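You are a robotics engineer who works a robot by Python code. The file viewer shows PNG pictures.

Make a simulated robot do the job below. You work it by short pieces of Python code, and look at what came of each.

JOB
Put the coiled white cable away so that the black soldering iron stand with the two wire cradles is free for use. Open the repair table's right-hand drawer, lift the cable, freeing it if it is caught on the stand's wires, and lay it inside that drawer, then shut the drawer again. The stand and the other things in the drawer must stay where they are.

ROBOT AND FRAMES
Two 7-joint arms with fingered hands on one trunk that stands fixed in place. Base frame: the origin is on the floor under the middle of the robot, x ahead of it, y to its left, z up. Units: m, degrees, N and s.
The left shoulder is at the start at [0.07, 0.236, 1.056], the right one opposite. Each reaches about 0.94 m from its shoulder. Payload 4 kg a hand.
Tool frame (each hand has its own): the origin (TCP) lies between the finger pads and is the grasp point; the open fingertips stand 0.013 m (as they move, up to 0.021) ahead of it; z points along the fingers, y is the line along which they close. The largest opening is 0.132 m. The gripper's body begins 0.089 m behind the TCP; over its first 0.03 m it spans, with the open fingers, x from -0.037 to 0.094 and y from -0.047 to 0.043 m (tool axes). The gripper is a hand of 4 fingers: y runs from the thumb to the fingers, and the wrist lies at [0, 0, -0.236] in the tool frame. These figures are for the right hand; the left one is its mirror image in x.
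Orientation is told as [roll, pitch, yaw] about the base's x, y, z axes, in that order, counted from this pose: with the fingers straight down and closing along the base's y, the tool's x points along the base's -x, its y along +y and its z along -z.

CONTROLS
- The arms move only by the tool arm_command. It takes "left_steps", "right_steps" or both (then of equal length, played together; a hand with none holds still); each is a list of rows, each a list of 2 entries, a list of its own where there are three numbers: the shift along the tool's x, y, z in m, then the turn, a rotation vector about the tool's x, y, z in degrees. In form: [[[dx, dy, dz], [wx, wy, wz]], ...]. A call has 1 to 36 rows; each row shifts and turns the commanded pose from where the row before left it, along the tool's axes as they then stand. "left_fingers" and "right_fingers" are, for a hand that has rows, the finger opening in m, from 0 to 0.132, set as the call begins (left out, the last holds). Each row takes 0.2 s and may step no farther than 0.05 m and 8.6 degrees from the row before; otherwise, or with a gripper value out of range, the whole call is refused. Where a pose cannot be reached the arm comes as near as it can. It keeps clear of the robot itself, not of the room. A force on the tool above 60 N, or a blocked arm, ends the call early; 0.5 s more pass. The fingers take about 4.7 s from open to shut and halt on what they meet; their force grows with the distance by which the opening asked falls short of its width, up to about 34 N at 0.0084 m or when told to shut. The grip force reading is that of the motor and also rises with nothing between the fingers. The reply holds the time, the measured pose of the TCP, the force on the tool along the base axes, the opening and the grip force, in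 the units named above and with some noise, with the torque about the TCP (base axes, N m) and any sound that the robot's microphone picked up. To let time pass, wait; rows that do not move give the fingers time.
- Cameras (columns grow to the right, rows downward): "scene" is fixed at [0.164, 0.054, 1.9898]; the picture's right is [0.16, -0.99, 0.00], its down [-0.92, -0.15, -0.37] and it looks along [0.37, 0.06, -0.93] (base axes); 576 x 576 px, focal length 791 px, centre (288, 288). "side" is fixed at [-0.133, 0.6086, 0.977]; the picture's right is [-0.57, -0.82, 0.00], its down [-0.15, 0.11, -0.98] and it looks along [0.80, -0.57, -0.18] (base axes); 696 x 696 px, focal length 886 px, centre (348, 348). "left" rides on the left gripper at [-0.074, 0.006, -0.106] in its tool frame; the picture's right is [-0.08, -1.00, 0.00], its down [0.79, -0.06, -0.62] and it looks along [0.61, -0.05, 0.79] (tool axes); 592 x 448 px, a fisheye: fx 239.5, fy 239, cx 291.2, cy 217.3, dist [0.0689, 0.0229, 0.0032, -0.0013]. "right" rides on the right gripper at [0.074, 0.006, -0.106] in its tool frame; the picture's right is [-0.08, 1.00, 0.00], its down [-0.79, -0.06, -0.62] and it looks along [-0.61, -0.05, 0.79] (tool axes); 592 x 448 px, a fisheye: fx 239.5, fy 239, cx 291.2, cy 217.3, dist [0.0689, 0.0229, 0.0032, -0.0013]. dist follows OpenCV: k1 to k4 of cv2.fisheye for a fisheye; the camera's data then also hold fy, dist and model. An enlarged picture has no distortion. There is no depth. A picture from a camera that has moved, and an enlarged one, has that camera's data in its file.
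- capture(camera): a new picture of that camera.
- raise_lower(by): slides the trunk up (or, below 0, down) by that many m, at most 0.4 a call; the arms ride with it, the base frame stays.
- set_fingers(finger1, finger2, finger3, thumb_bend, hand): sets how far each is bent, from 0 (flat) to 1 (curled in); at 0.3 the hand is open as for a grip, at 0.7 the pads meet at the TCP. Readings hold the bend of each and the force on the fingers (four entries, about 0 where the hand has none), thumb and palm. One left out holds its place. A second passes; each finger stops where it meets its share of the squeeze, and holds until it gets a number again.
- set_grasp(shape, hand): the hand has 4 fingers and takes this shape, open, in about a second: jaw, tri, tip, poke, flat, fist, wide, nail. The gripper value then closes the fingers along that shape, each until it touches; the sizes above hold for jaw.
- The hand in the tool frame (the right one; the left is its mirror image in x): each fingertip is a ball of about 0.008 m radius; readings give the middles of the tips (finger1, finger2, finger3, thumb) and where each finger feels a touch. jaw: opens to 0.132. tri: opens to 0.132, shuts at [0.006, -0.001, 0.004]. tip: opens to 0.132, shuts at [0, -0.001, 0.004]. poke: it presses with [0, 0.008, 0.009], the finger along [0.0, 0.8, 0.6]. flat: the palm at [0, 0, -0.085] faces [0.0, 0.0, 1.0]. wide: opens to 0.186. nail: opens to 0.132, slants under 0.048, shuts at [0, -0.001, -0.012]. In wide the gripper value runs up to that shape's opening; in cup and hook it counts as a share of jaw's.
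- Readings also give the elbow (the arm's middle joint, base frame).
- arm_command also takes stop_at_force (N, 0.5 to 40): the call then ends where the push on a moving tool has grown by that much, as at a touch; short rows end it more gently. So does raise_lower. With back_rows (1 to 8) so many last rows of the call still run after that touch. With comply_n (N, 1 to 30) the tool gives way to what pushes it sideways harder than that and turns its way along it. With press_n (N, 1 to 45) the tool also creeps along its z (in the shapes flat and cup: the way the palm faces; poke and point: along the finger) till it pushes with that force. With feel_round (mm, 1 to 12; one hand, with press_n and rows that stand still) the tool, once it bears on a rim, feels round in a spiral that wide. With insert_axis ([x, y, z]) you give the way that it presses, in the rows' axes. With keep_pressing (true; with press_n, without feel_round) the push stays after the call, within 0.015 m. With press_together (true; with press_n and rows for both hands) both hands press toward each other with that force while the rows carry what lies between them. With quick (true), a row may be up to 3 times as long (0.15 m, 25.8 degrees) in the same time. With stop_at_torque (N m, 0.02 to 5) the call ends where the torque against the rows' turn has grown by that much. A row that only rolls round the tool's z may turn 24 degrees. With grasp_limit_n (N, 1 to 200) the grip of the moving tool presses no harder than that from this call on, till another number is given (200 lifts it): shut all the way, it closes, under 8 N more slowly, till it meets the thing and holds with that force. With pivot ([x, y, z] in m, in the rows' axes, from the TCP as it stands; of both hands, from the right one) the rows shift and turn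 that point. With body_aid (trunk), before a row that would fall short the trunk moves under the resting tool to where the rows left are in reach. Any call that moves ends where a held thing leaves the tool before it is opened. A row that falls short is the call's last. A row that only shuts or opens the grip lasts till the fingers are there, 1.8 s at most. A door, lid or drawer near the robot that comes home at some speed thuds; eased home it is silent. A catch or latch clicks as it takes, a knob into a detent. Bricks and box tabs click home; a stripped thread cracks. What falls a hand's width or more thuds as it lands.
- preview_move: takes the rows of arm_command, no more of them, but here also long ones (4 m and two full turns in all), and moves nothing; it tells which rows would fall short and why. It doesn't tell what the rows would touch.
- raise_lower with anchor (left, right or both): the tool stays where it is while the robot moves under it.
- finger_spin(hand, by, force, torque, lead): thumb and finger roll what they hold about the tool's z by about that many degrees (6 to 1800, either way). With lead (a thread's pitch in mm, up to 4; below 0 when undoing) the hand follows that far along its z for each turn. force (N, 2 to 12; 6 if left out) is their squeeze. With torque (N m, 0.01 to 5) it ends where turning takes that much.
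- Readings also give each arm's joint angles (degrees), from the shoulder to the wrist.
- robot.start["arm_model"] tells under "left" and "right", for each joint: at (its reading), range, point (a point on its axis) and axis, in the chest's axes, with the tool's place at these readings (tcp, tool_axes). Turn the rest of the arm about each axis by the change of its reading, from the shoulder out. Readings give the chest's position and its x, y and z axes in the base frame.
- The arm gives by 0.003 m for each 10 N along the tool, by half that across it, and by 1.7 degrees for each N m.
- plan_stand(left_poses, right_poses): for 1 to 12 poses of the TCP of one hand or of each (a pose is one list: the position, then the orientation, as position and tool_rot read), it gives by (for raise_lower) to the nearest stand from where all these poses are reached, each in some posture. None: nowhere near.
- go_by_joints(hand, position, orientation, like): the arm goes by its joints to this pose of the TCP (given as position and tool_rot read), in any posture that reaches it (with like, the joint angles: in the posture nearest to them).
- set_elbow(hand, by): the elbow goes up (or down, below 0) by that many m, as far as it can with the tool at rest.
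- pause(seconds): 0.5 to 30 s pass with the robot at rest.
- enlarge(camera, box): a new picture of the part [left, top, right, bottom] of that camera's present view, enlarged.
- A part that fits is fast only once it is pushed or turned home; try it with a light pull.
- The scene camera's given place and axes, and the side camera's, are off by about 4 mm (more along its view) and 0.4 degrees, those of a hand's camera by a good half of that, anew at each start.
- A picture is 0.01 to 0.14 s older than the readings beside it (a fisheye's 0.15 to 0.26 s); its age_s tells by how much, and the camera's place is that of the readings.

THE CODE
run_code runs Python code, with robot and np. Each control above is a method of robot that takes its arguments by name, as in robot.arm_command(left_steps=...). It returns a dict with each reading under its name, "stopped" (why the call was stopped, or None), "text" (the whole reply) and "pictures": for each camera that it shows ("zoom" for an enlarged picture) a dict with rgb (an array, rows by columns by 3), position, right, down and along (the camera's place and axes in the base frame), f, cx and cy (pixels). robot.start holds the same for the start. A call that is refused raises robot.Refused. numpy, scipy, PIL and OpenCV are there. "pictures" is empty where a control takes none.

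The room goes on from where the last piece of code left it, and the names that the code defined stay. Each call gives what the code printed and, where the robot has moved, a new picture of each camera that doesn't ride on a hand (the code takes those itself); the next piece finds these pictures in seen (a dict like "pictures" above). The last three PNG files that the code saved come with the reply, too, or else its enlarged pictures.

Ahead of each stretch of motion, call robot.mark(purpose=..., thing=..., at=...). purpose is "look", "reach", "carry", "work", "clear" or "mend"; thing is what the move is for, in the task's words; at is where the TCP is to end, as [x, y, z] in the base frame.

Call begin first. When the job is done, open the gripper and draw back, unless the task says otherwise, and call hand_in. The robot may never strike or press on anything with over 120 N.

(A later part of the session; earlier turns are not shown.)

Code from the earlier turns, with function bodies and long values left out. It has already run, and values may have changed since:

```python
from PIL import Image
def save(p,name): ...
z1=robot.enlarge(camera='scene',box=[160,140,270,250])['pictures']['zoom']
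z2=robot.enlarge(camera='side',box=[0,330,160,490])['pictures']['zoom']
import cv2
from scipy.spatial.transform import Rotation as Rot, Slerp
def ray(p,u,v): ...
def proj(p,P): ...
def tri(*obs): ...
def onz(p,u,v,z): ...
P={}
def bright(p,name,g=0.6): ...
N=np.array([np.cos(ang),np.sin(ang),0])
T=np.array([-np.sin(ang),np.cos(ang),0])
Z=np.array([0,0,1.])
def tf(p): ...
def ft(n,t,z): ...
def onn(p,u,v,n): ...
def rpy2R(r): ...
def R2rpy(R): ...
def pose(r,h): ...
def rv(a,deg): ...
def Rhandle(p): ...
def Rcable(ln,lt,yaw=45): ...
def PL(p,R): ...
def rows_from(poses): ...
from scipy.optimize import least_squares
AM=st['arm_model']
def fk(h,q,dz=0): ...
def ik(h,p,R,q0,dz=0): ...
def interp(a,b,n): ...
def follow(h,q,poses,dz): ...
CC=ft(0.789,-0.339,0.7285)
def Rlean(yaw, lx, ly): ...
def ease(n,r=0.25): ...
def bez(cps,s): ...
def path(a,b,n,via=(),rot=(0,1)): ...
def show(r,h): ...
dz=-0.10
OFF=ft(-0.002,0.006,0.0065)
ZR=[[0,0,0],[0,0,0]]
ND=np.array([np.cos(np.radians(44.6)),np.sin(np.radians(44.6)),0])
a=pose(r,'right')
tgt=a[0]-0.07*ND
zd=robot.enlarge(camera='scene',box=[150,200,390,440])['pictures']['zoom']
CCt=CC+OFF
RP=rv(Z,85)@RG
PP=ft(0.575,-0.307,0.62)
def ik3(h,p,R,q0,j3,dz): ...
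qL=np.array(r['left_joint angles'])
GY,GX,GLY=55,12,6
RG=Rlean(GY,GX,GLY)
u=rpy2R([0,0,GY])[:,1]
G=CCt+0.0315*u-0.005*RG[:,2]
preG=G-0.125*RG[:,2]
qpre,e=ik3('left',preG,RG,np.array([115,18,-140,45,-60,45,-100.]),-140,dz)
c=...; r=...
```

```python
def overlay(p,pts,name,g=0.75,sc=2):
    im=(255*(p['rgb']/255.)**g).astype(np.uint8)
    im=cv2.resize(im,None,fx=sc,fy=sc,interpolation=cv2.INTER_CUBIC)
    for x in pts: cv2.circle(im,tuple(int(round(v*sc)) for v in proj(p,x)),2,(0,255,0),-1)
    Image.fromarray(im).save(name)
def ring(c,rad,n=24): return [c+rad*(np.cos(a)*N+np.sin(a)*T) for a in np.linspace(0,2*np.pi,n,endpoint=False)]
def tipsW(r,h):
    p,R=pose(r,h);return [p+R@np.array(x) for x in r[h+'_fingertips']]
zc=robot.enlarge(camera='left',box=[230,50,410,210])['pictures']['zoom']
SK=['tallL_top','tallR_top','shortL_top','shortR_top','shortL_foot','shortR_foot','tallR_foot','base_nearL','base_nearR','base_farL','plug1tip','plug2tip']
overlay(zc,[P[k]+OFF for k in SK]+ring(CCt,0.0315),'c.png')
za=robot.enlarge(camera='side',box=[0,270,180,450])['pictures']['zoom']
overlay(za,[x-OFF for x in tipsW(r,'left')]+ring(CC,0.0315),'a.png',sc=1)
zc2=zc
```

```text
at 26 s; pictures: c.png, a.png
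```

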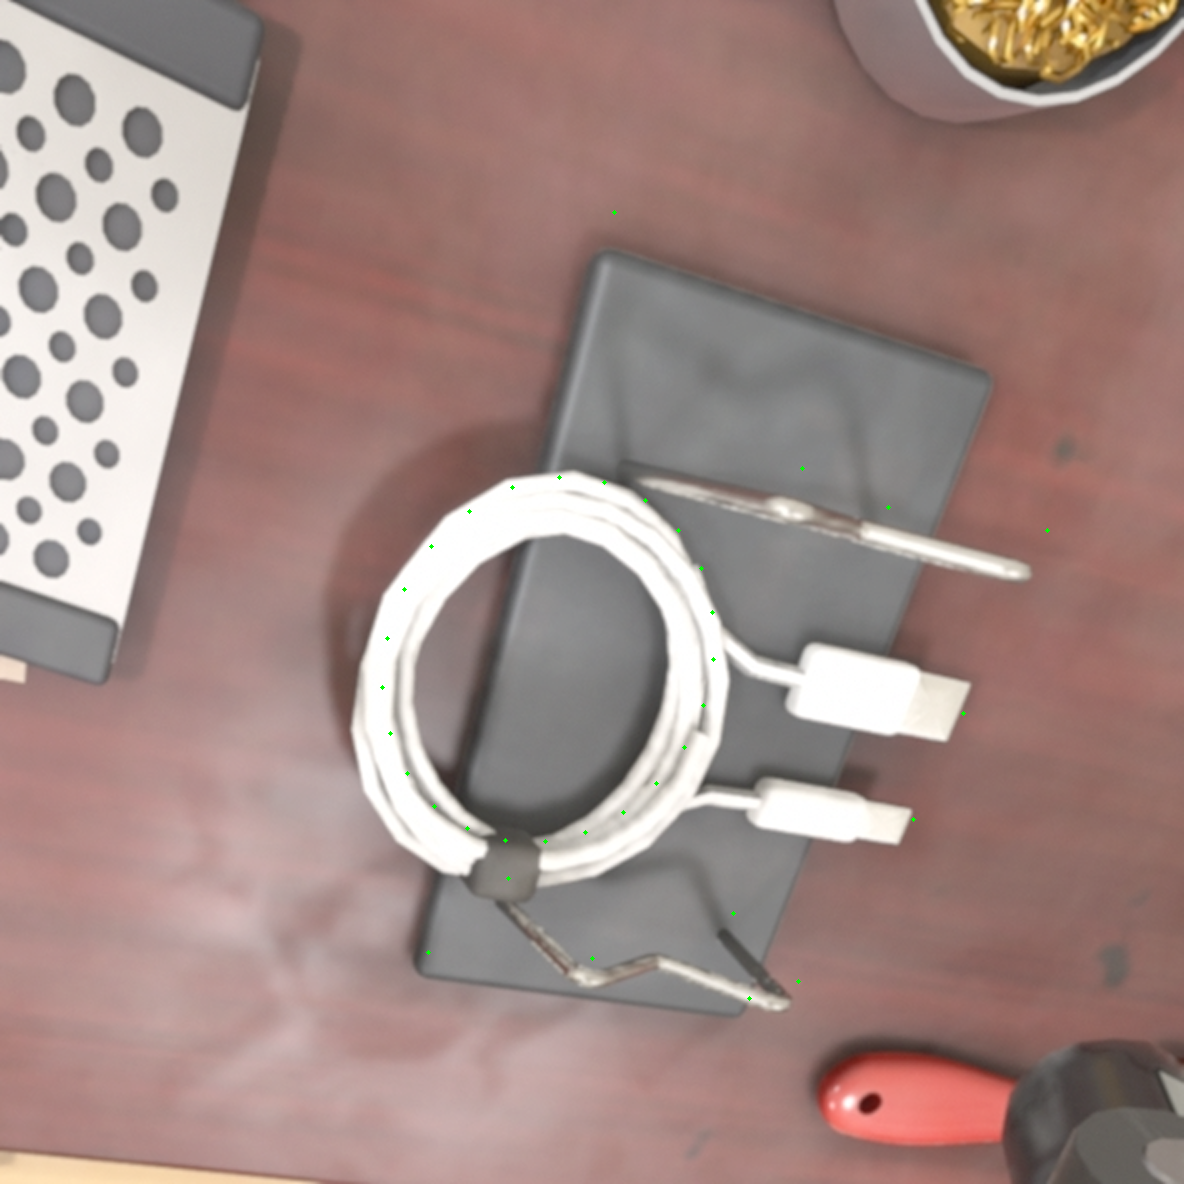

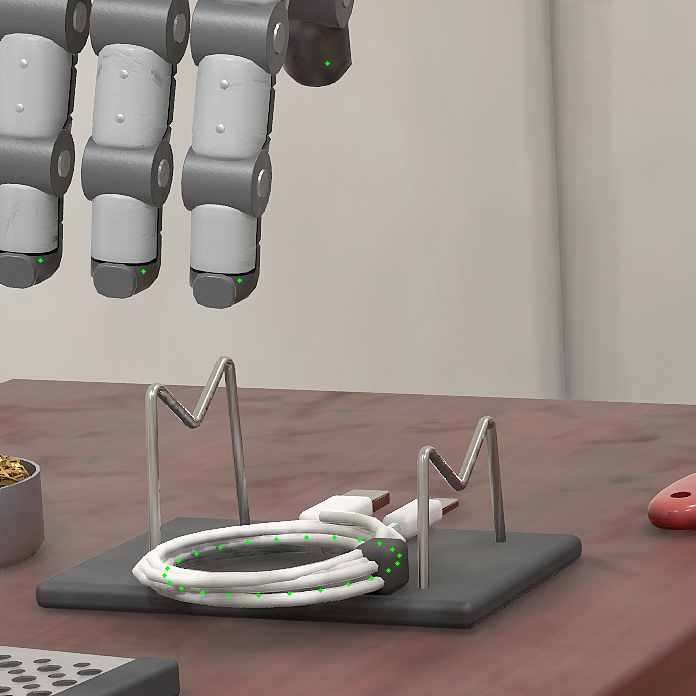

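```python
obs={'tallL_top':(790,509),'tallR_top':(1020,571),'shortL_top':(587,976),'shortR_top':(781,1002),'shortR_foot':(724,934),'base_nearL':(420,967),'base_nearR':(740,1010),'base_farL':(602,255),'tallV':(862,531),'shortV':(657,962)}
s=least_squares(lambda o:np.concatenate([proj(zc2,P[k]+ft(*o))-np.array(v)/2 for k,v in obs.items()]),[0,0,0]);print(s.x,s.fun.round(1))
OFFL=ft(-0.0065,0.0065,0.0048)
CCt=CC+OFFL
G=CCt+0.0315*u-0.005*RG[:,2]
mid=G-0.03*RG[:,2]
print(robot.preview_move(left_steps=rows_from([pose(r,'left'),(mid,RG),(G,RG),(G-0.005*Z-0.005*T,RG)]))['text'])
robot.mark(purpose='reach',thing='coiled white cable',at=[float(v) for v in mid])
r=robot.arm_command(left_steps=rows_from(path(pose(r,'left'),(mid,RG),19)),left_fingers=0.026,stop_at_force=5);show(r,'left')
zc=robot.enlarge(camera='left',box=[200,90,420,310])['pictures']['zoom']
overlay(zc,[P[k]+OFFL for k in SK]+ring(CCt,0.0315)+tipsW(r,'left'),'c.png')
za=robot.enlarge(camera='side',box=[0,330,140,470])['pictures']['zoom']
overlay(za,[x-OFFL for x in tipsW(r,'left')],'a.png',sc=1)
```

```text
[-0.0075  0.0046  0.0029] [-2.7  0.6  1.4 -1.5 -1.9  1.5  2.2 -0.8 -0.5 -1.2  1.9  1.6 -0.4  2.1  0.9  0.5 -1.5 -0.3  1.4 -2.1]
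every row is in reach
left fingertips at the last pose, as now bent (base frame): [[0.721, 0.396, 0.715], [0.708, 0.377, 0.712], [0.695, 0.358, 0.71], [0.826, 0.29, 0.744]]
stopped None t 32.9 tf [ 0.7737 -0.2946  0.7669]
   left_position [0.7554, 0.3388, 0.7669]
   left_tool_rot [-12.0, -5.9, 55.0]
   left_contact_force [-0.3, -0.4, 0.6]
   left_wrist_torque [0.03, 0.01, -0.01]
   left_width 0.0267
   left_finger_force 0.1
   left_shape jaw
   left_bend [0.62, 0.62, 0.62, 0.62]
   left_finger forces [0.0, 0.0, 0.1, 0.1, 0.0, 0.0]
   left_fingertips [[-0.0229, 0.021, 0.0047], [-0.0001, 0.0206, 0.0048], [0.0223, 0.0215, 0.0048], [0.0001, -0.0222, 0.0021]]
   left_joint angles [112.5, 22.1, -130.8, 43.3, -67.7, 34.4, -100.4]
   left_elbow [0.3835, 0.3436, 1.0658]
   chest position [0.0039, 0.0006, 0.9563]
at 33 s; pictures: scene, side, c.png, a.png
```

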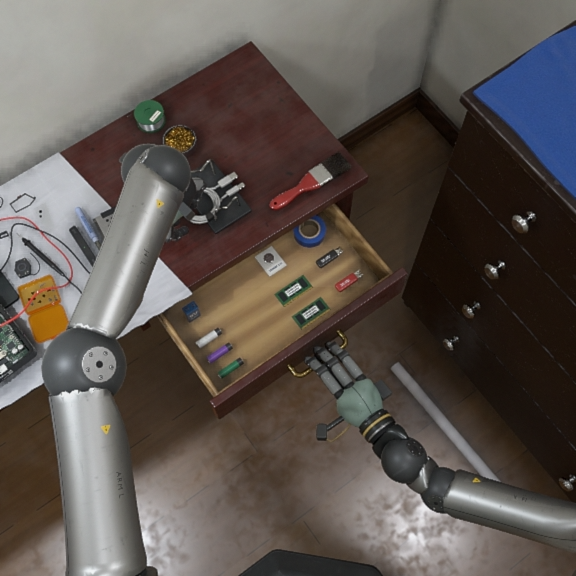

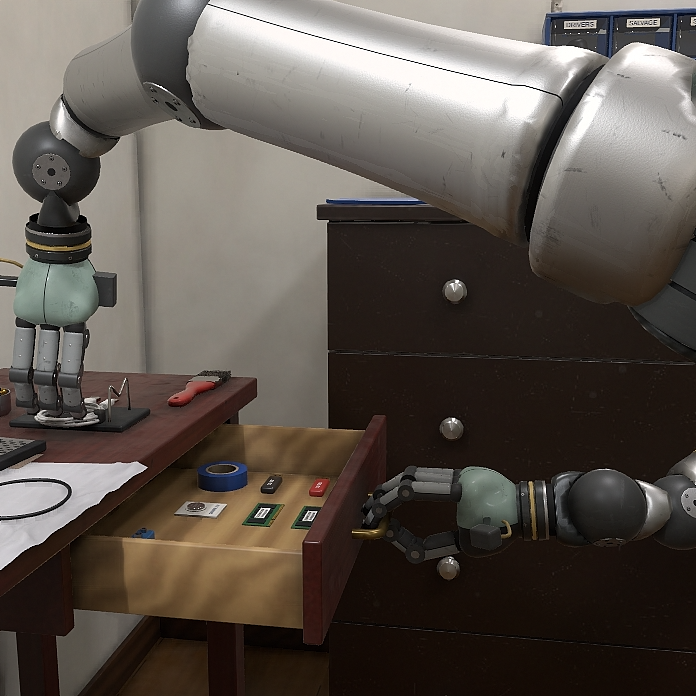

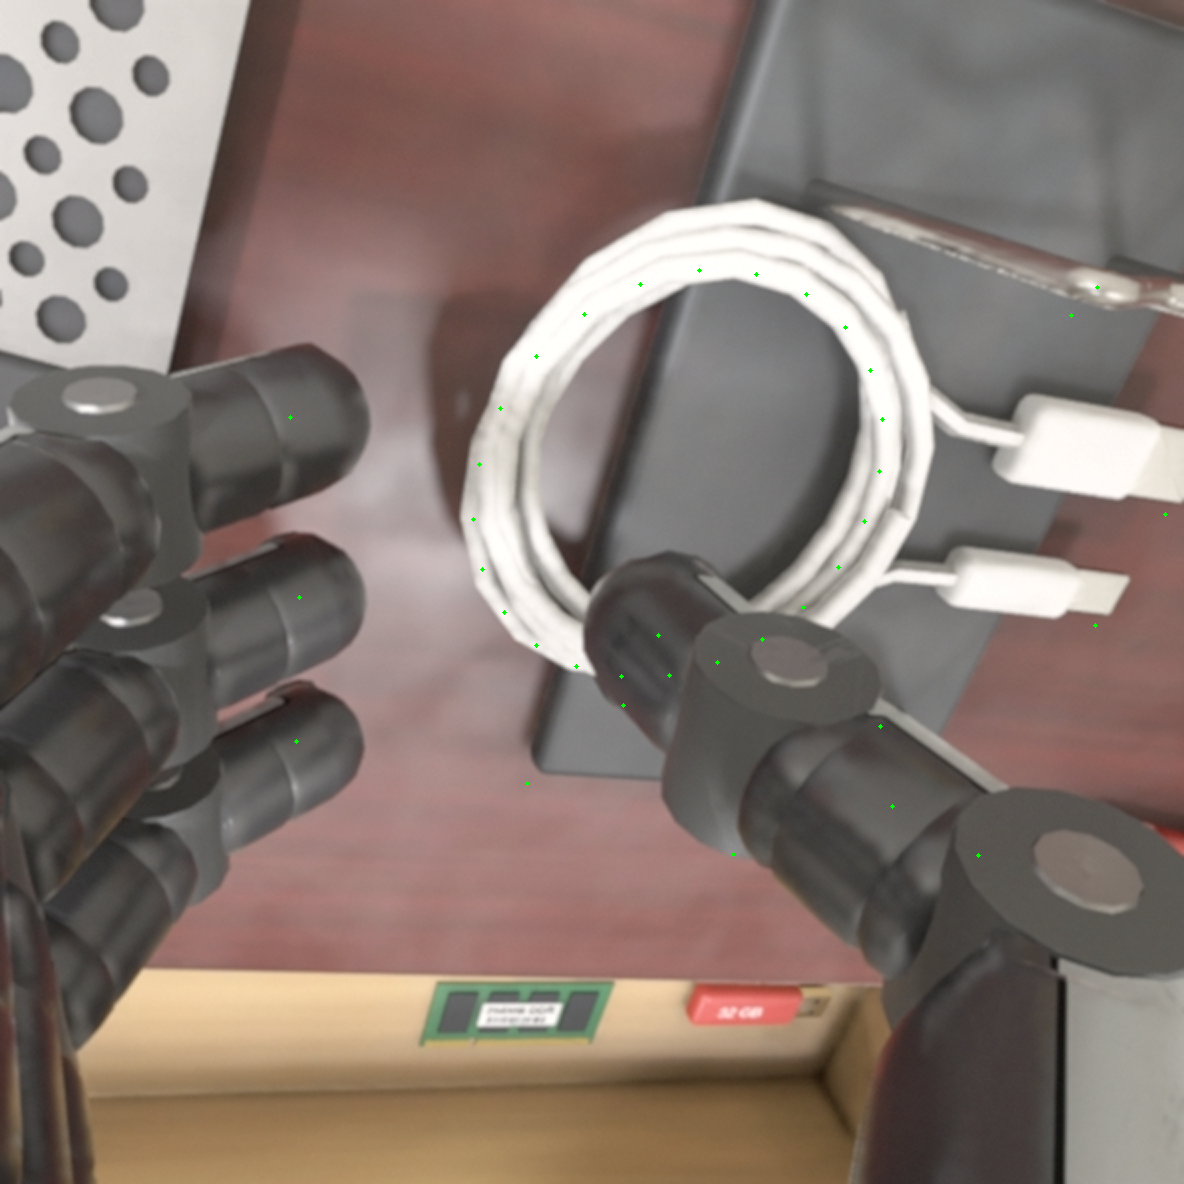

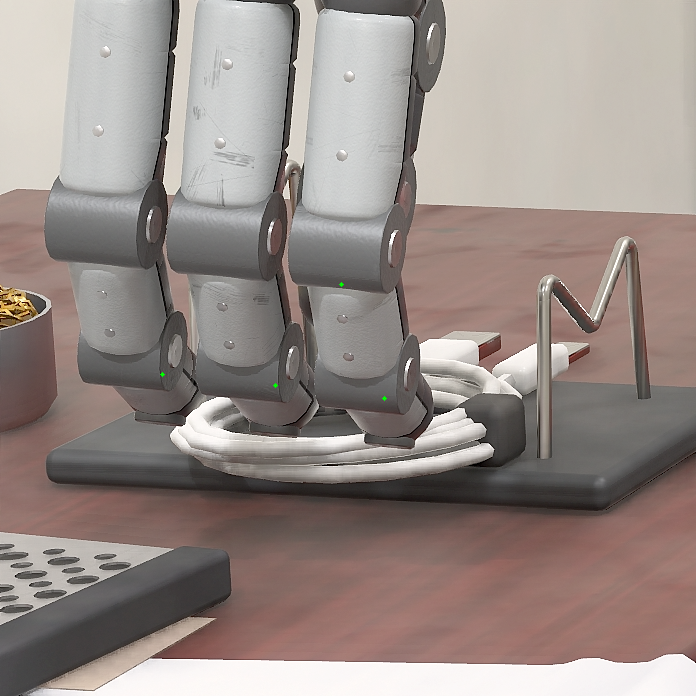

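```python
zc3=zc
obs={'tallL_top':(1102,288),'base_nearL':(538,762),'tallR_foot':(1116,266)}
s=least_squares(lambda o:np.concatenate([proj(zc3,P[k]+ft(*o))-np.array(v)/2 for k,v in obs.items()]),[0,0,0]);print(s.x,s.fun.round(1))
OFFL=ft(-0.0045,0.0058,0.0058);CCt=CC+OFFL
RG=Rlean(55,10.5,5)
G=CCt+0.0315*u-0.005*RG[:,2]
pv=robot.preview_move(left_steps=rows_from([pose(r,'left'),(G,RG),(G-0.003*T,RG),(G+0.03*Z+0.015*T,RG),(G+0.09*Z+0.025*T-0.005*N,RG)]))['text'];print(pv)
if pv.startswith('every'):
    robot.mark(purpose='reach',thing='coiled white cable',at=[float(v) for v in G])
    r=robot.arm_command(left_steps=rows_from(path(pose(r,'left'),(G,RG),11)),stop_at_force=2.5);show(r,'left')
    zc=robot.enlarge(camera='left',box=[200,110,420,330])['pictures']['zoom']
    overlay(zc,ring(CCt,0.0315)+tipsW(r,'left'),'c.png')
    za=robot.enlarge(camera='side',box=[0,330,140,470])['pictures']['zoom']
    overlay(za,[x-OFFL for x in tipsW(r,'left')],'a.png',sc=1)
    print([tf(x-OFFL) for x in tipsW(r,'left')])
```

```text
[-0.0034  0.0042  0.004 ] [-1.1 -1.5  2.   2.3  0.   0.3]
every row is in reach
left fingertips at the last pose, as now bent (base frame): [[0.74, 0.382, 0.822], [0.727, 0.363, 0.82], [0.714, 0.344, 0.818], [0.761, 0.338, 0.83]]
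stopped stopped in row 11 (left hand): the force on the tool changed by as much as was asked; the commanded pose now lies on the row's line, as far along as the tool got t 35.9 tf [ 0.7781 -0.3012  0.7394]
   left_position [0.7632, 0.3372, 0.7394]
   left_tool_rot [-10.5, -4.9, 54.7]
   left_contact_force [0.9, 1.2, 1.4]
   left_wrist_torque [-0.01, 0.04, 0.05]
   left_width 0.0267
   left_finger_force 0.0
   left_shape jaw
   left_bend [0.62, 0.62, 0.62, 0.62]
   left_finger forces [0.0, 0.0, 1.4, 0.1, 0.1, 0.1]
   left_fingertips [[-0.0229, 0.021, 0.0047], [-0.0001, 0.0206, 0.0048], [0.0223, 0.0215, 0.0048], [0.0001, -0.0222, 0.0021]]
   left_touch [None, None, [0.0281, 0.0204, 0.0134], None]
   left_joint angles [107.8, 16.7, -136.2, 33.7, -66.2, 41.5, -102.1]
   left_elbow [0.3971, 0.3152, 1.0357]
   chest position [0.0035, 0.0005, 0.9563]
[array([ 0.8025, -0.2836,  0.7271]), array([ 0.7801, -0.2878,  0.7252]), array([ 0.758 , -0.2907,  0.7231]), array([ 0.7861, -0.329 ,  0.7356])]
at 36 s; pictures: scene, side, c.png, a.png
```

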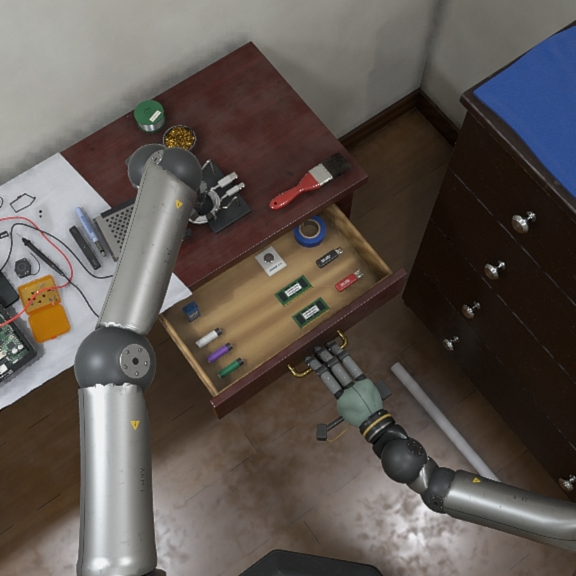

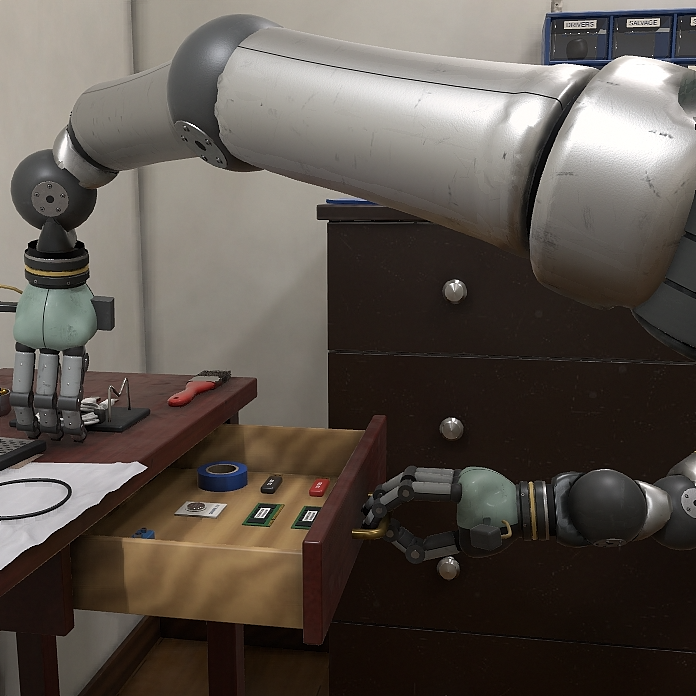

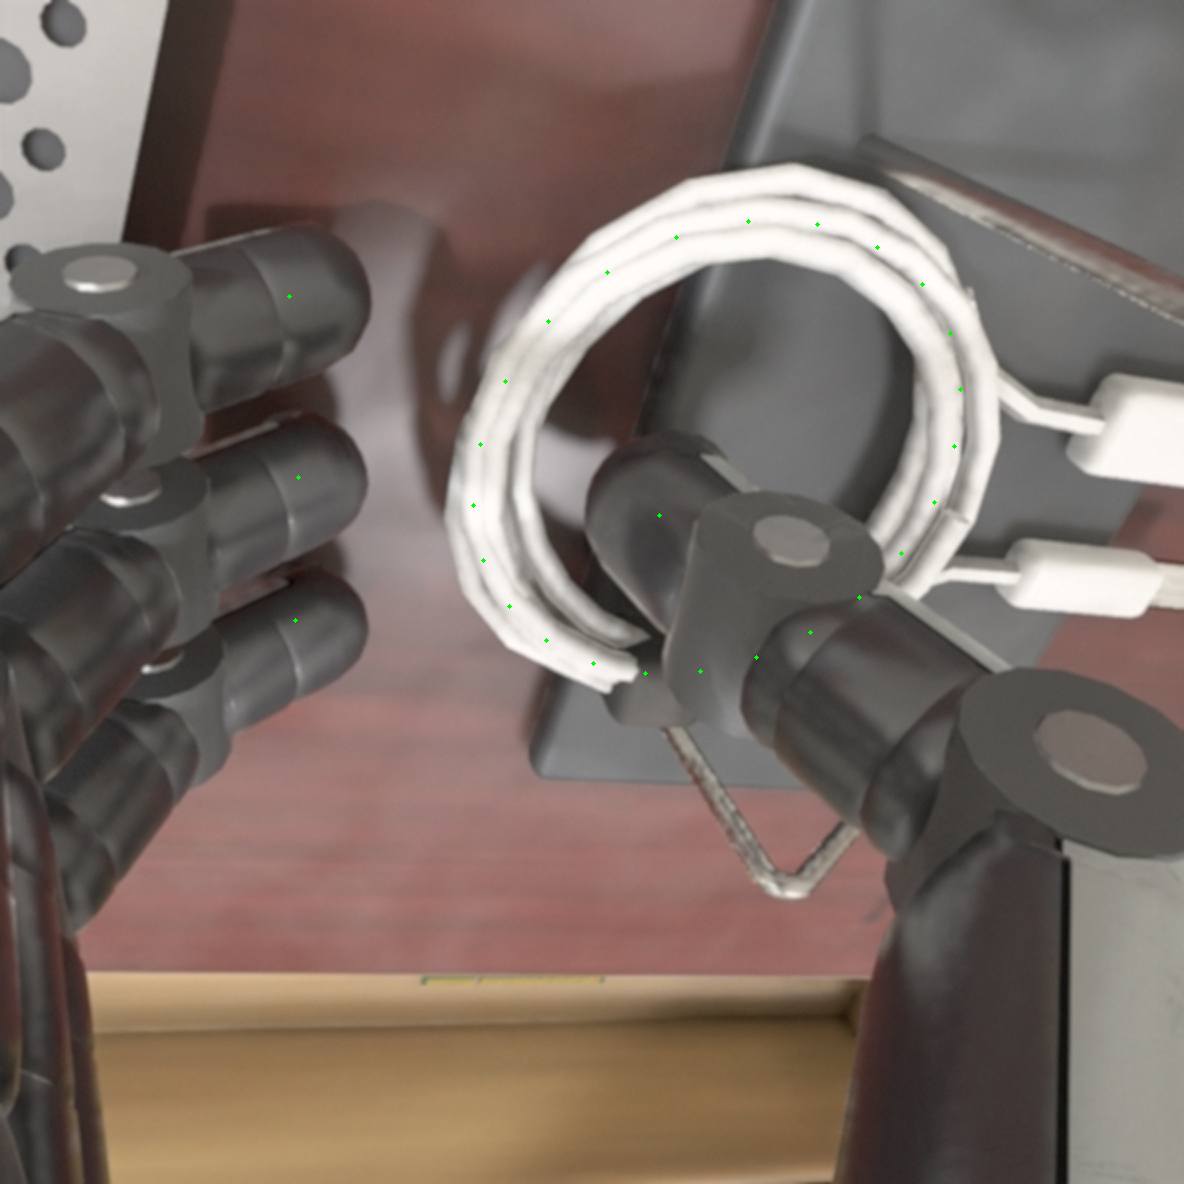

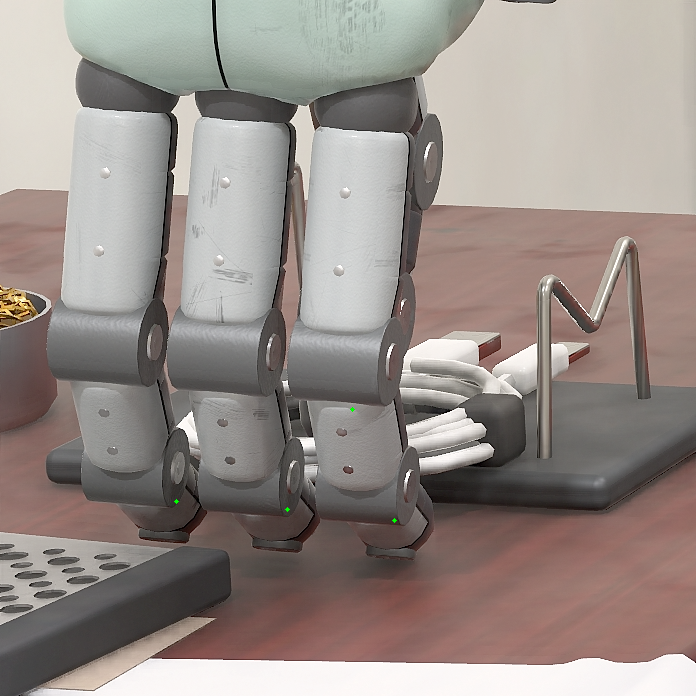

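```python
robot.mark(purpose='reach',thing='coiled white cable',at=r['left_position'])
r=robot.arm_command(left_steps=[ZR],left_fingers=0.0,grasp_limit_n=10);show(r,'left')
zc=robot.enlarge(camera='left',box=[200,110,420,330])['pictures']['zoom']
overlay(zc,ring(CCt,0.0315)+tipsW(r,'left'),'c.png')
za=robot.enlarge(camera='side',box=[0,330,140,470])['pictures']['zoom']
overlay(za,[],'a.png',sc=1)
```

```text
stopped None t 37.8 tf [ 0.7779 -0.3009  0.7386]
   left_position [0.7628, 0.3373, 0.7386]
   left_tool_rot [-10.5, -4.9, 54.7]
   left_contact_force [0.8, -0.7, -0.2]
   left_mean force [-0.04, -0.05, 0.4]
   left_wrist_torque [0.06, 0.03, 0.0]
   left_width 0.0041
   left_finger_force 9.8
   left_shape jaw
   left_bend [0.71, 0.68, 0.71, 0.68]
   left_finger forces [1.3, 4.9, 1.8, 0.1, 8.0, 0.1]
   left_fingertips [[-0.023, 0.0051, 0.0045], [-0.0002, 0.0119, 0.0064], [0.0223, 0.0048, 0.0033], [-0.0001, -0.0122, 0.0032]]
   left_touch [[-0.02, -0.0002, 0.0045], [-0.0012, 0.0063, 0.0062], [0.0191, 0.0012, 0.0051], [0.0008, -0.0053, 0.003]]
   left_joint angles [107.8, 16.8, -136.1, 33.8, -66.1, 41.4, -102.1]
   left_elbow [0.3971, 0.3152, 1.0357]
   chest position [0.0036, 0.0006, 0.9563]
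at 38 s; pictures: scene, side, c.png, a.png
```

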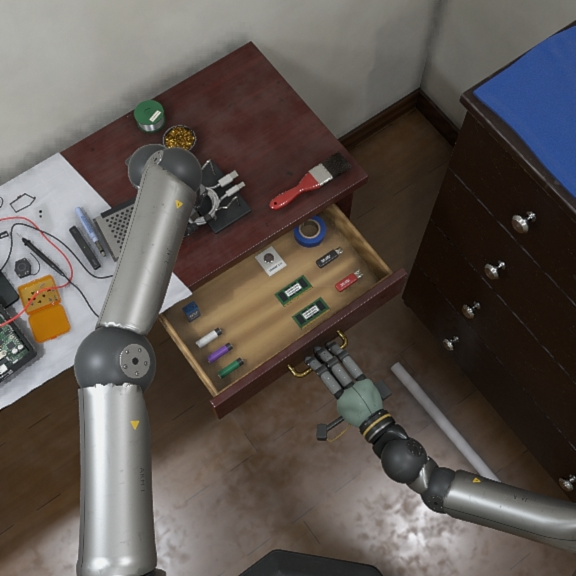

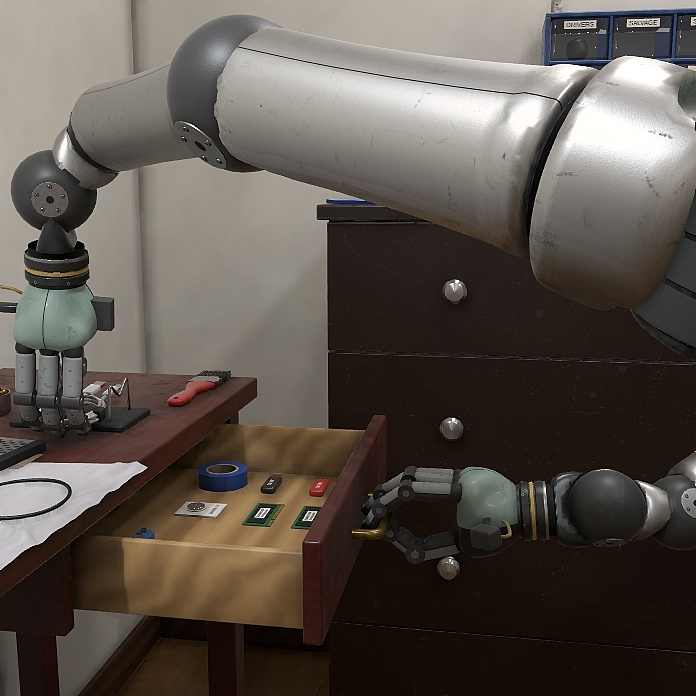

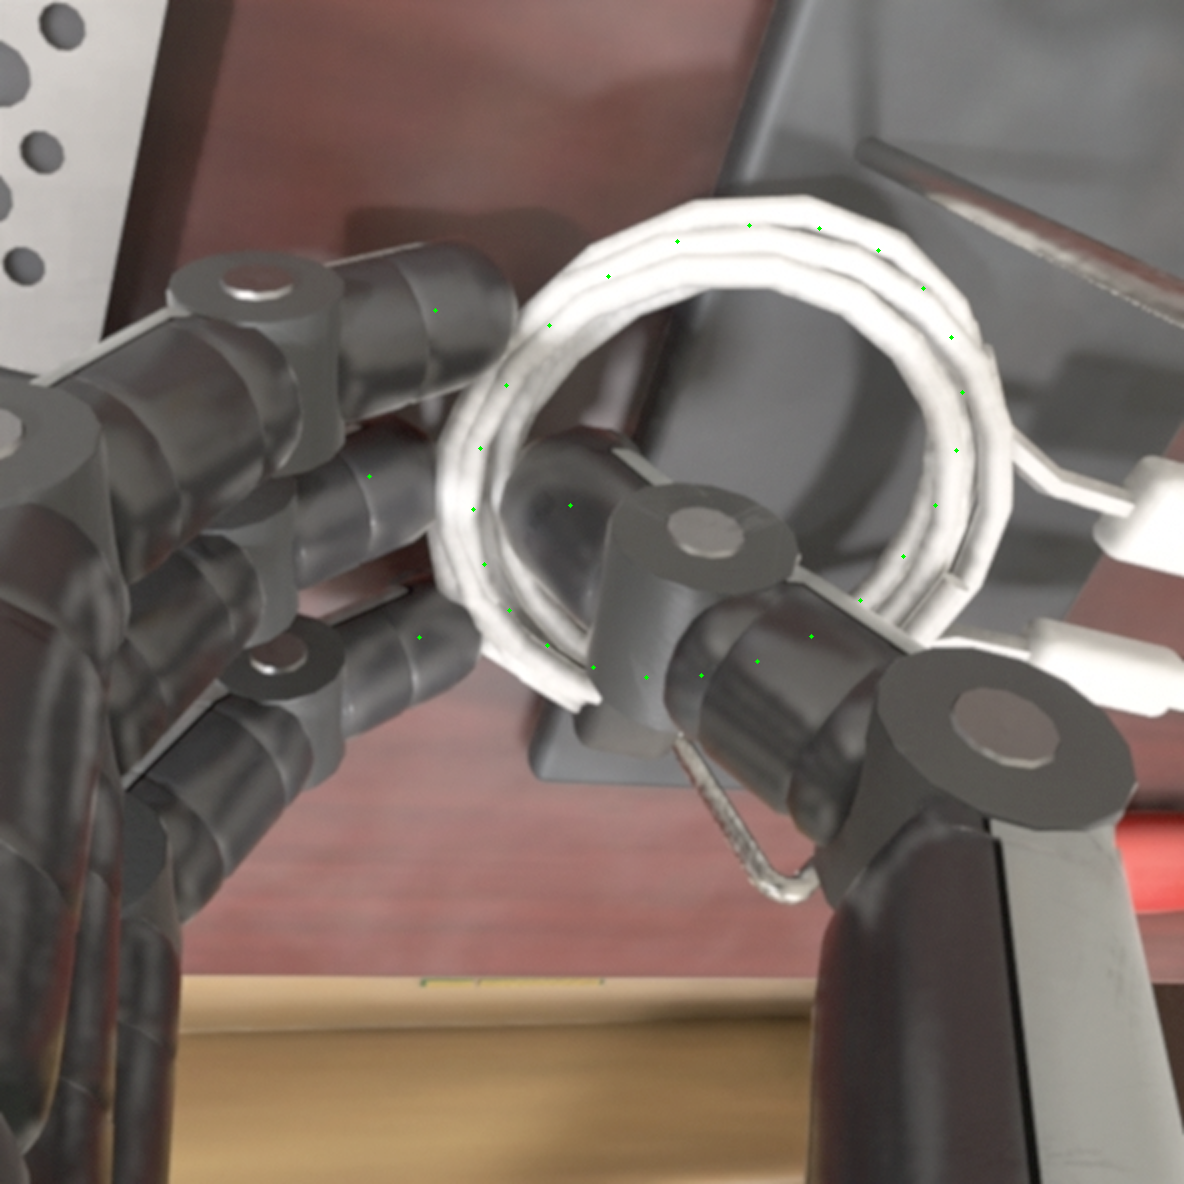

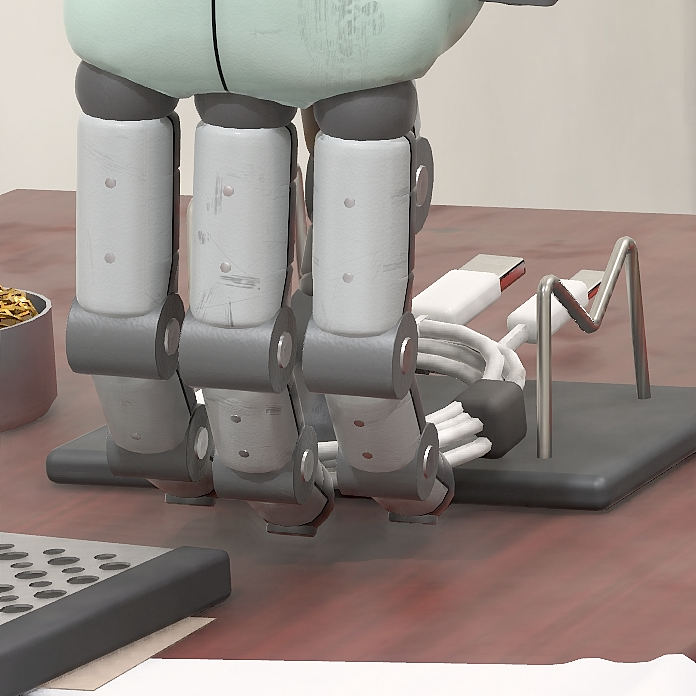

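```python
a=pose(r,'left')
L1=a[0]+0.075*Z+0.022*T+0.001*N
robot.mark(purpose='carry',thing='coiled white cable',at=[float(v) for v in L1])
r=robot.arm_command(left_steps=rows_from(path(a,(L1,a[1]),10,via=[a[0]+0.018*Z+0.016*T+0.002*N])),stop_at_force=3);show(r,'left')
zc=robot.enlarge(camera='left',box=[220,100,500,380])['pictures']['zoom']
overlay(zc,[],'c.png')
za=robot.enlarge(camera='side',box=[0,300,150,450])['pictures']['zoom']
overlay(za,[],'a.png',sc=1)
zb=robot.enlarge(camera='scene',box=[160,140,270,250])['pictures']['zoom'];save(zb,'b.png')
```

```text
stopped None t 41.5 tf [ 0.778 -0.281  0.814]
   left_position [0.7488, 0.3514, 0.814]
   left_tool_rot [-10.5, -4.9, 54.8]
   left_contact_force [-0.7, -0.2, 0.1]
   left_wrist_torque [0.02, 0.04, 0.01]
   left_width 0.0047
   left_finger_force 10.5
   left_shape jaw
   left_bend [0.72, 0.68, 0.71, 0.68]
   left_finger forces [0.9, 6.2, 1.4, 0.0, 8.3, 0.0]
   left_fingertips [[-0.023, 0.0052, 0.0024], [-0.0001, 0.0115, 0.0056], [0.0223, 0.0048, 0.0033], [-0.0001, -0.0122, 0.0032]]
   left_touch [[-0.02, -0.0011, 0.0031], [-0.0012, 0.005, 0.0069], [0.0195, -0.0008, 0.0053], [0.0006, -0.0055, 0.003]]
   left_joint angles [115.4, 16.5, -141.4, 34.1, -71.2, 48.2, -105.8]
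   left_elbow [0.3871, 0.3124, 1.083]
   chest position [0.0036, 0.0005, 0.9563]
at 42 s; pictures: scene, side, c.png, a.png, b.png
```

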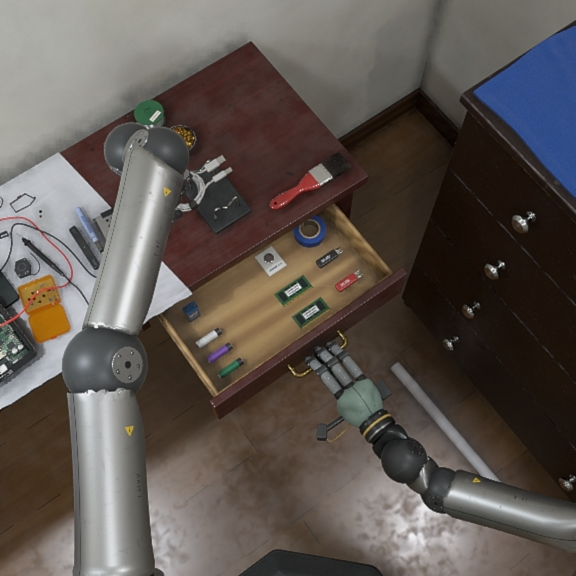

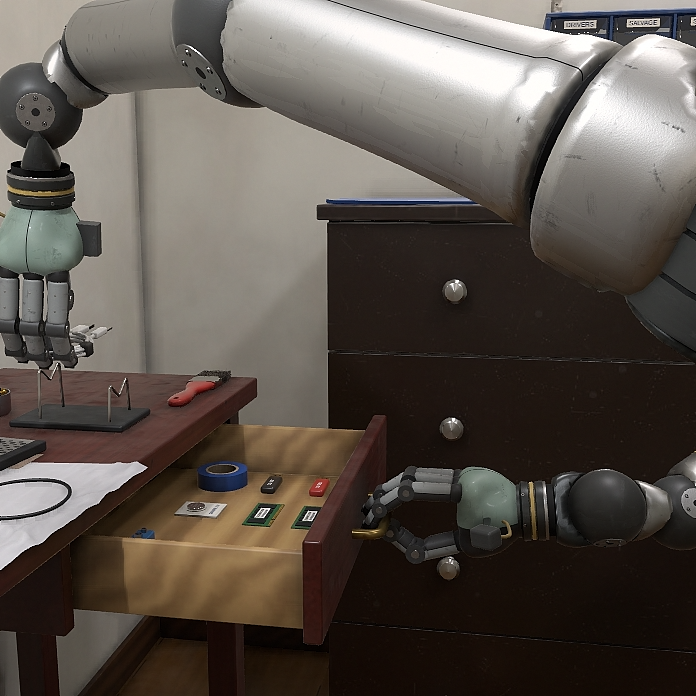

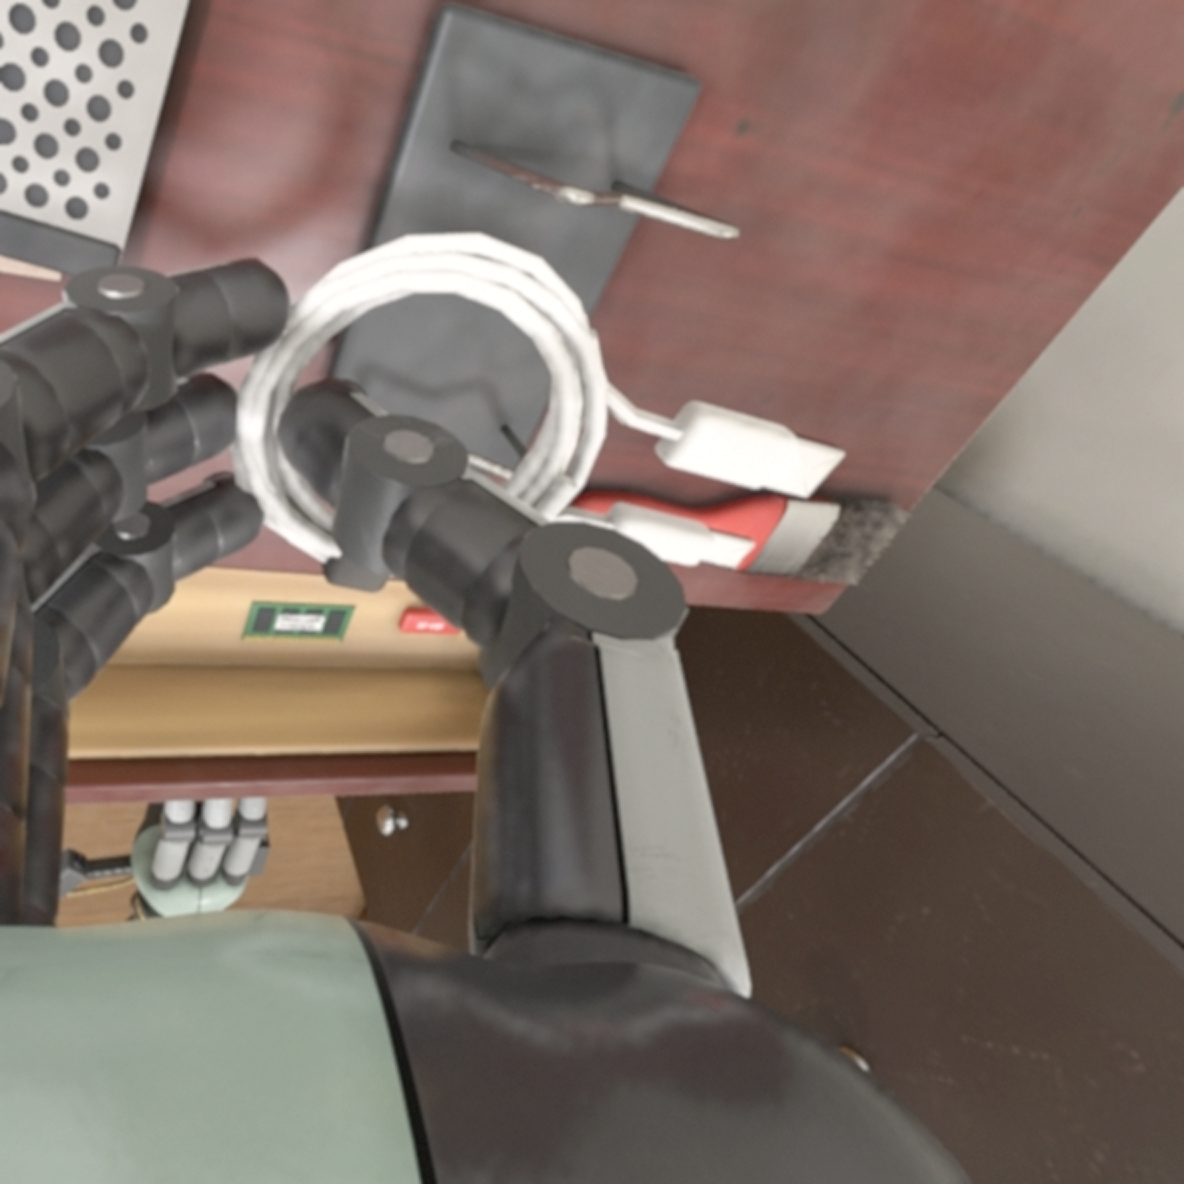

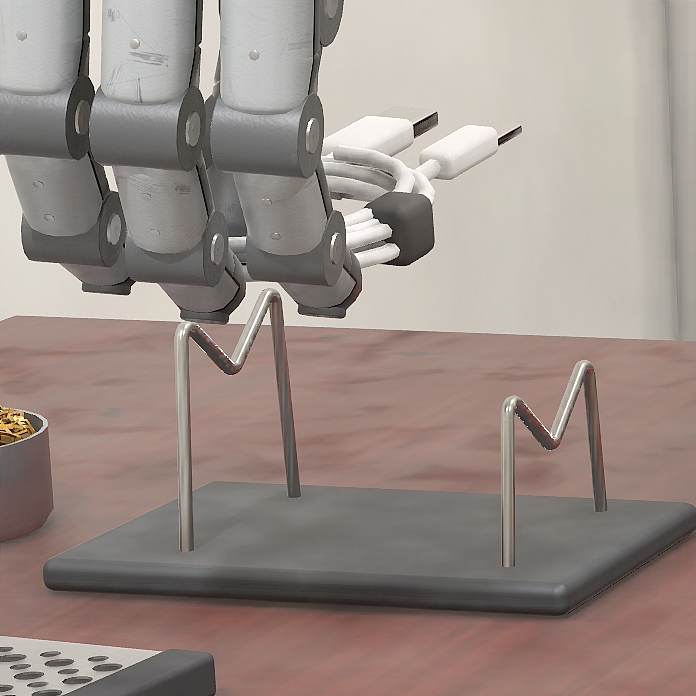

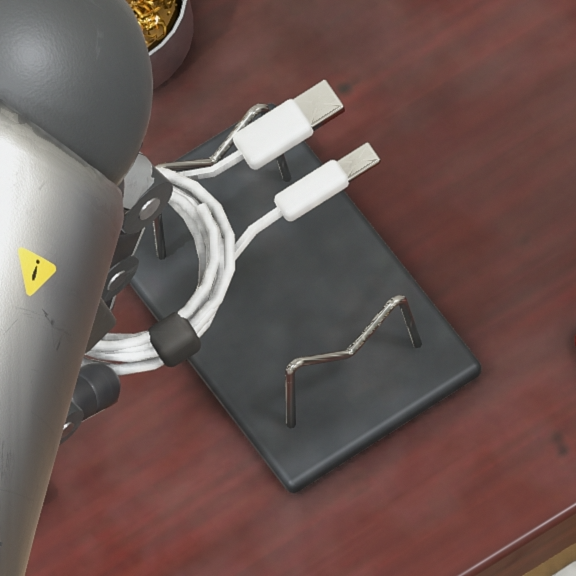

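```python
p,R=pose(r,'left')
cur={'plug1tip':tri((zb,343,106),(za,437,111)),'plug2tip':tri((zb,379,159),(za,521,126)),'strap':tri((zb,174,337),(za,405,196))}
A=[];B=[]
for k,(q,e) in cur.items():
    print(k,R.T@(q+OFFL-p),e);A.append(P[k]-CC);B.append(R.T@(q+OFFL-p))
A.append(0.0315*u);B.append(np.array([0,0,0.0045]))
A=np.array(A);B=np.array(B)
Rc,rs=Rot.align_vectors(B-B.mean(0),A-A.mean(0));Rc=Rc.as_matrix();tc=B.mean(0)-Rc@A.mean(0)
print('normal in tool',Rc@Z,'axis',Rc@(-T),'centre',tc,rs)
# drawer floor and free strip
zs=robot.enlarge(camera='side',box=[160,450,340,630])['pictures']['zoom'];bright(zs,'a.png',0.6)
zd=robot.enlarge(camera='scene',box=[170,230,350,410])['pictures']['zoom'];bright(zd,'b.png',0.7)
```

```text
plug1tip [ 0.0125 -0.1151  0.009 ] [0.0011, 0.0011]
plug2tip [ 0.0341 -0.1105  0.0092] [0.001, 0.001]
strap [ 0.033  -0.0211 -0.0061] [0.0016, 0.0016]
normal in tool [-0.0986 -0.0494 -0.9939] axis [ 0.2225 -0.9746  0.0264] centre [ 0.0014 -0.029   0.0054] 0.0030880174618628407
at 42 s; pictures: a.png, b.png
```

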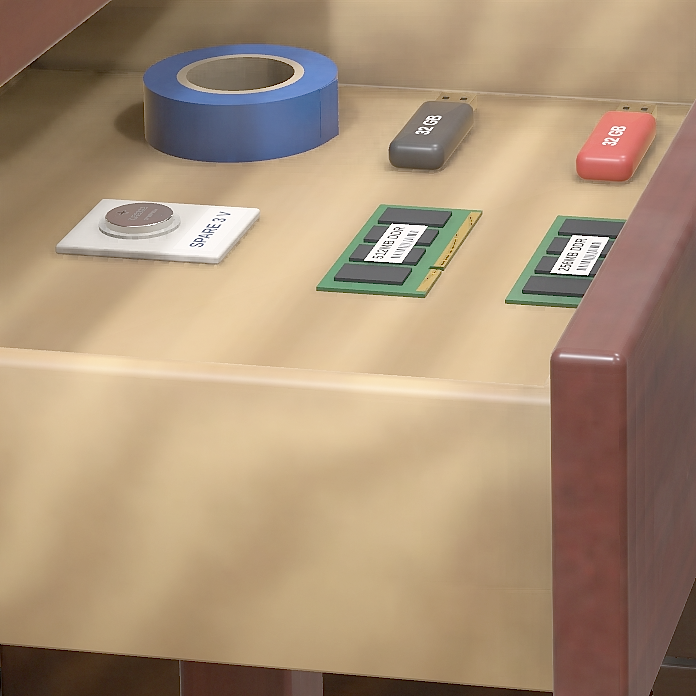

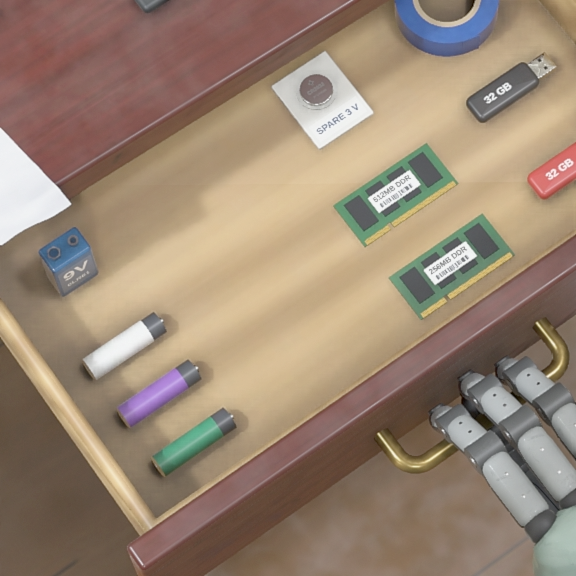

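```python
for a_,b_ in [((334,207),(317,288)),((363,246),(425,294)),((388,277),(505,301)),((272,86),(56,247))]:
    q,e=tri((zd,*a_),(zs,*b_));print(tf(q+OFFL),e)
zd_before,zs_before=zd,zs
cab=[Rc@(x-CC)+tc for x in ring(CC,0.037,16)+[P['plug1tip'],P['plug2tip'],P['plug1tip']+0.012*N]]
RP=rpy2R([0,0,135]);A1=ft(0.530,-0.305,0.745)
ps=path(pose(r,'left'),(A1,RP),18,via=[ft(0.60,-0.295,0.835),ft(0.528,-0.305,0.835)],rot=(0,0.93))
for p_,R_ in ps[::2]:
    w=np.array([tf(p_+R_@x) for x in cab]);print(tf(p_),w[:,0].max().round(3),w[:,2].min().round(3))
rows=rows_from(ps);print(max(np.linalg.norm(x[1]) for x in rows))
pv=robot.preview_move(left_steps=rows_from(ps+[(ft(0.531,-0.305,0.70),RP),(ft(0.565,-0.305,0.615),RP)]))['text'];print(pv)
if pv.startswith('every'):
    robot.mark(purpose='carry',thing='coiled white cable',at=[float(v) for v in A1])
    r=robot.arm_command(left_steps=rows);show(r,'left')
    c=robot.capture(camera='left')['pictures']['left'];overlay(c,[],'c.png')
    za=robot.enlarge(camera='side',box=[130,370,370,610])['pictures']['zoom'];bright(za,'a.png',0.7)
    zb=robot.enlarge(camera='scene',box=[170,230,350,410])['pictures']['zoom'];bright(zb,'b.png',0.7)
```

```text
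[ 0.6066 -0.3678  0.6086] [0.0017, 0.0017]
[ 0.5755 -0.3674  0.6094] [0.0007, 0.0007]
[ 0.5519 -0.3682  0.6085] [0.001, 0.001]
[ 0.6911 -0.3825  0.6098] [0.0015, 0.0015]
[ 0.778 -0.281  0.814] 0.819 0.809
[ 0.7683 -0.2818  0.8151] 0.81 0.81
[ 0.7392 -0.2841  0.8184] 0.785 0.813
[ 0.6954 -0.2878  0.8226] 0.761 0.817
[ 0.6516 -0.2918  0.8252] 0.737 0.819
[ 0.6078 -0.296   0.8243] 0.71 0.817
[ 0.5653 -0.3006  0.8143] 0.678 0.806
[ 0.5356 -0.3042  0.7835] 0.654 0.775
[ 0.5301 -0.305   0.7548] 0.649 0.744
[ 0.53  -0.305  0.745] 0.649 0.734
6.451847645143005
every row is in reach
left fingertips at the last pose, as now bent (base frame): [[0.596, 0.199, 0.612], [0.608, 0.178, 0.61], [0.628, 0.166, 0.611], [0.624, 0.195, 0.612]]
stopped None t 46.3 tf [ 0.5318 -0.3031  0.7448]
   left_position [0.5904, 0.1617, 0.7448]
   left_tool_rot [0.1, -0.2, 135.0]
   left_contact_force [-0.2, 0.0, -1.0]
   left_wrist_torque [-0.02, -0.03, 0.0]
   left_width 0.0049
   left_finger_force 10.3
   left_shape jaw
   left_bend [0.71, 0.68, 0.71, 0.68]
   left_finger forces [0.7, 6.6, 1.5, 0.0, 8.4, 0.0]
   left_fingertips [[-0.0231, 0.0055, 0.0034], [-0.0001, 0.0115, 0.0056], [0.0223, 0.0048, 0.0033], [-0.0001, -0.0122, 0.0032]]
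   left_touch [[-0.0184, -0.0006, 0.0041], [0.0, 0.0043, 0.0048], [0.0186, 0.001, 0.0057], [0.0018, -0.0046, 0.0032]]
   left_joint angles [120.4, 22.4, -121.5, 86.4, -73.0, 28.9, 15.5]
   left_elbow [0.3644, 0.3411, 1.1073]
   chest position [0.0039, -0.0012, 0.9555]
at 46 s; pictures: scene, side, c.png, a.png, b.png
```

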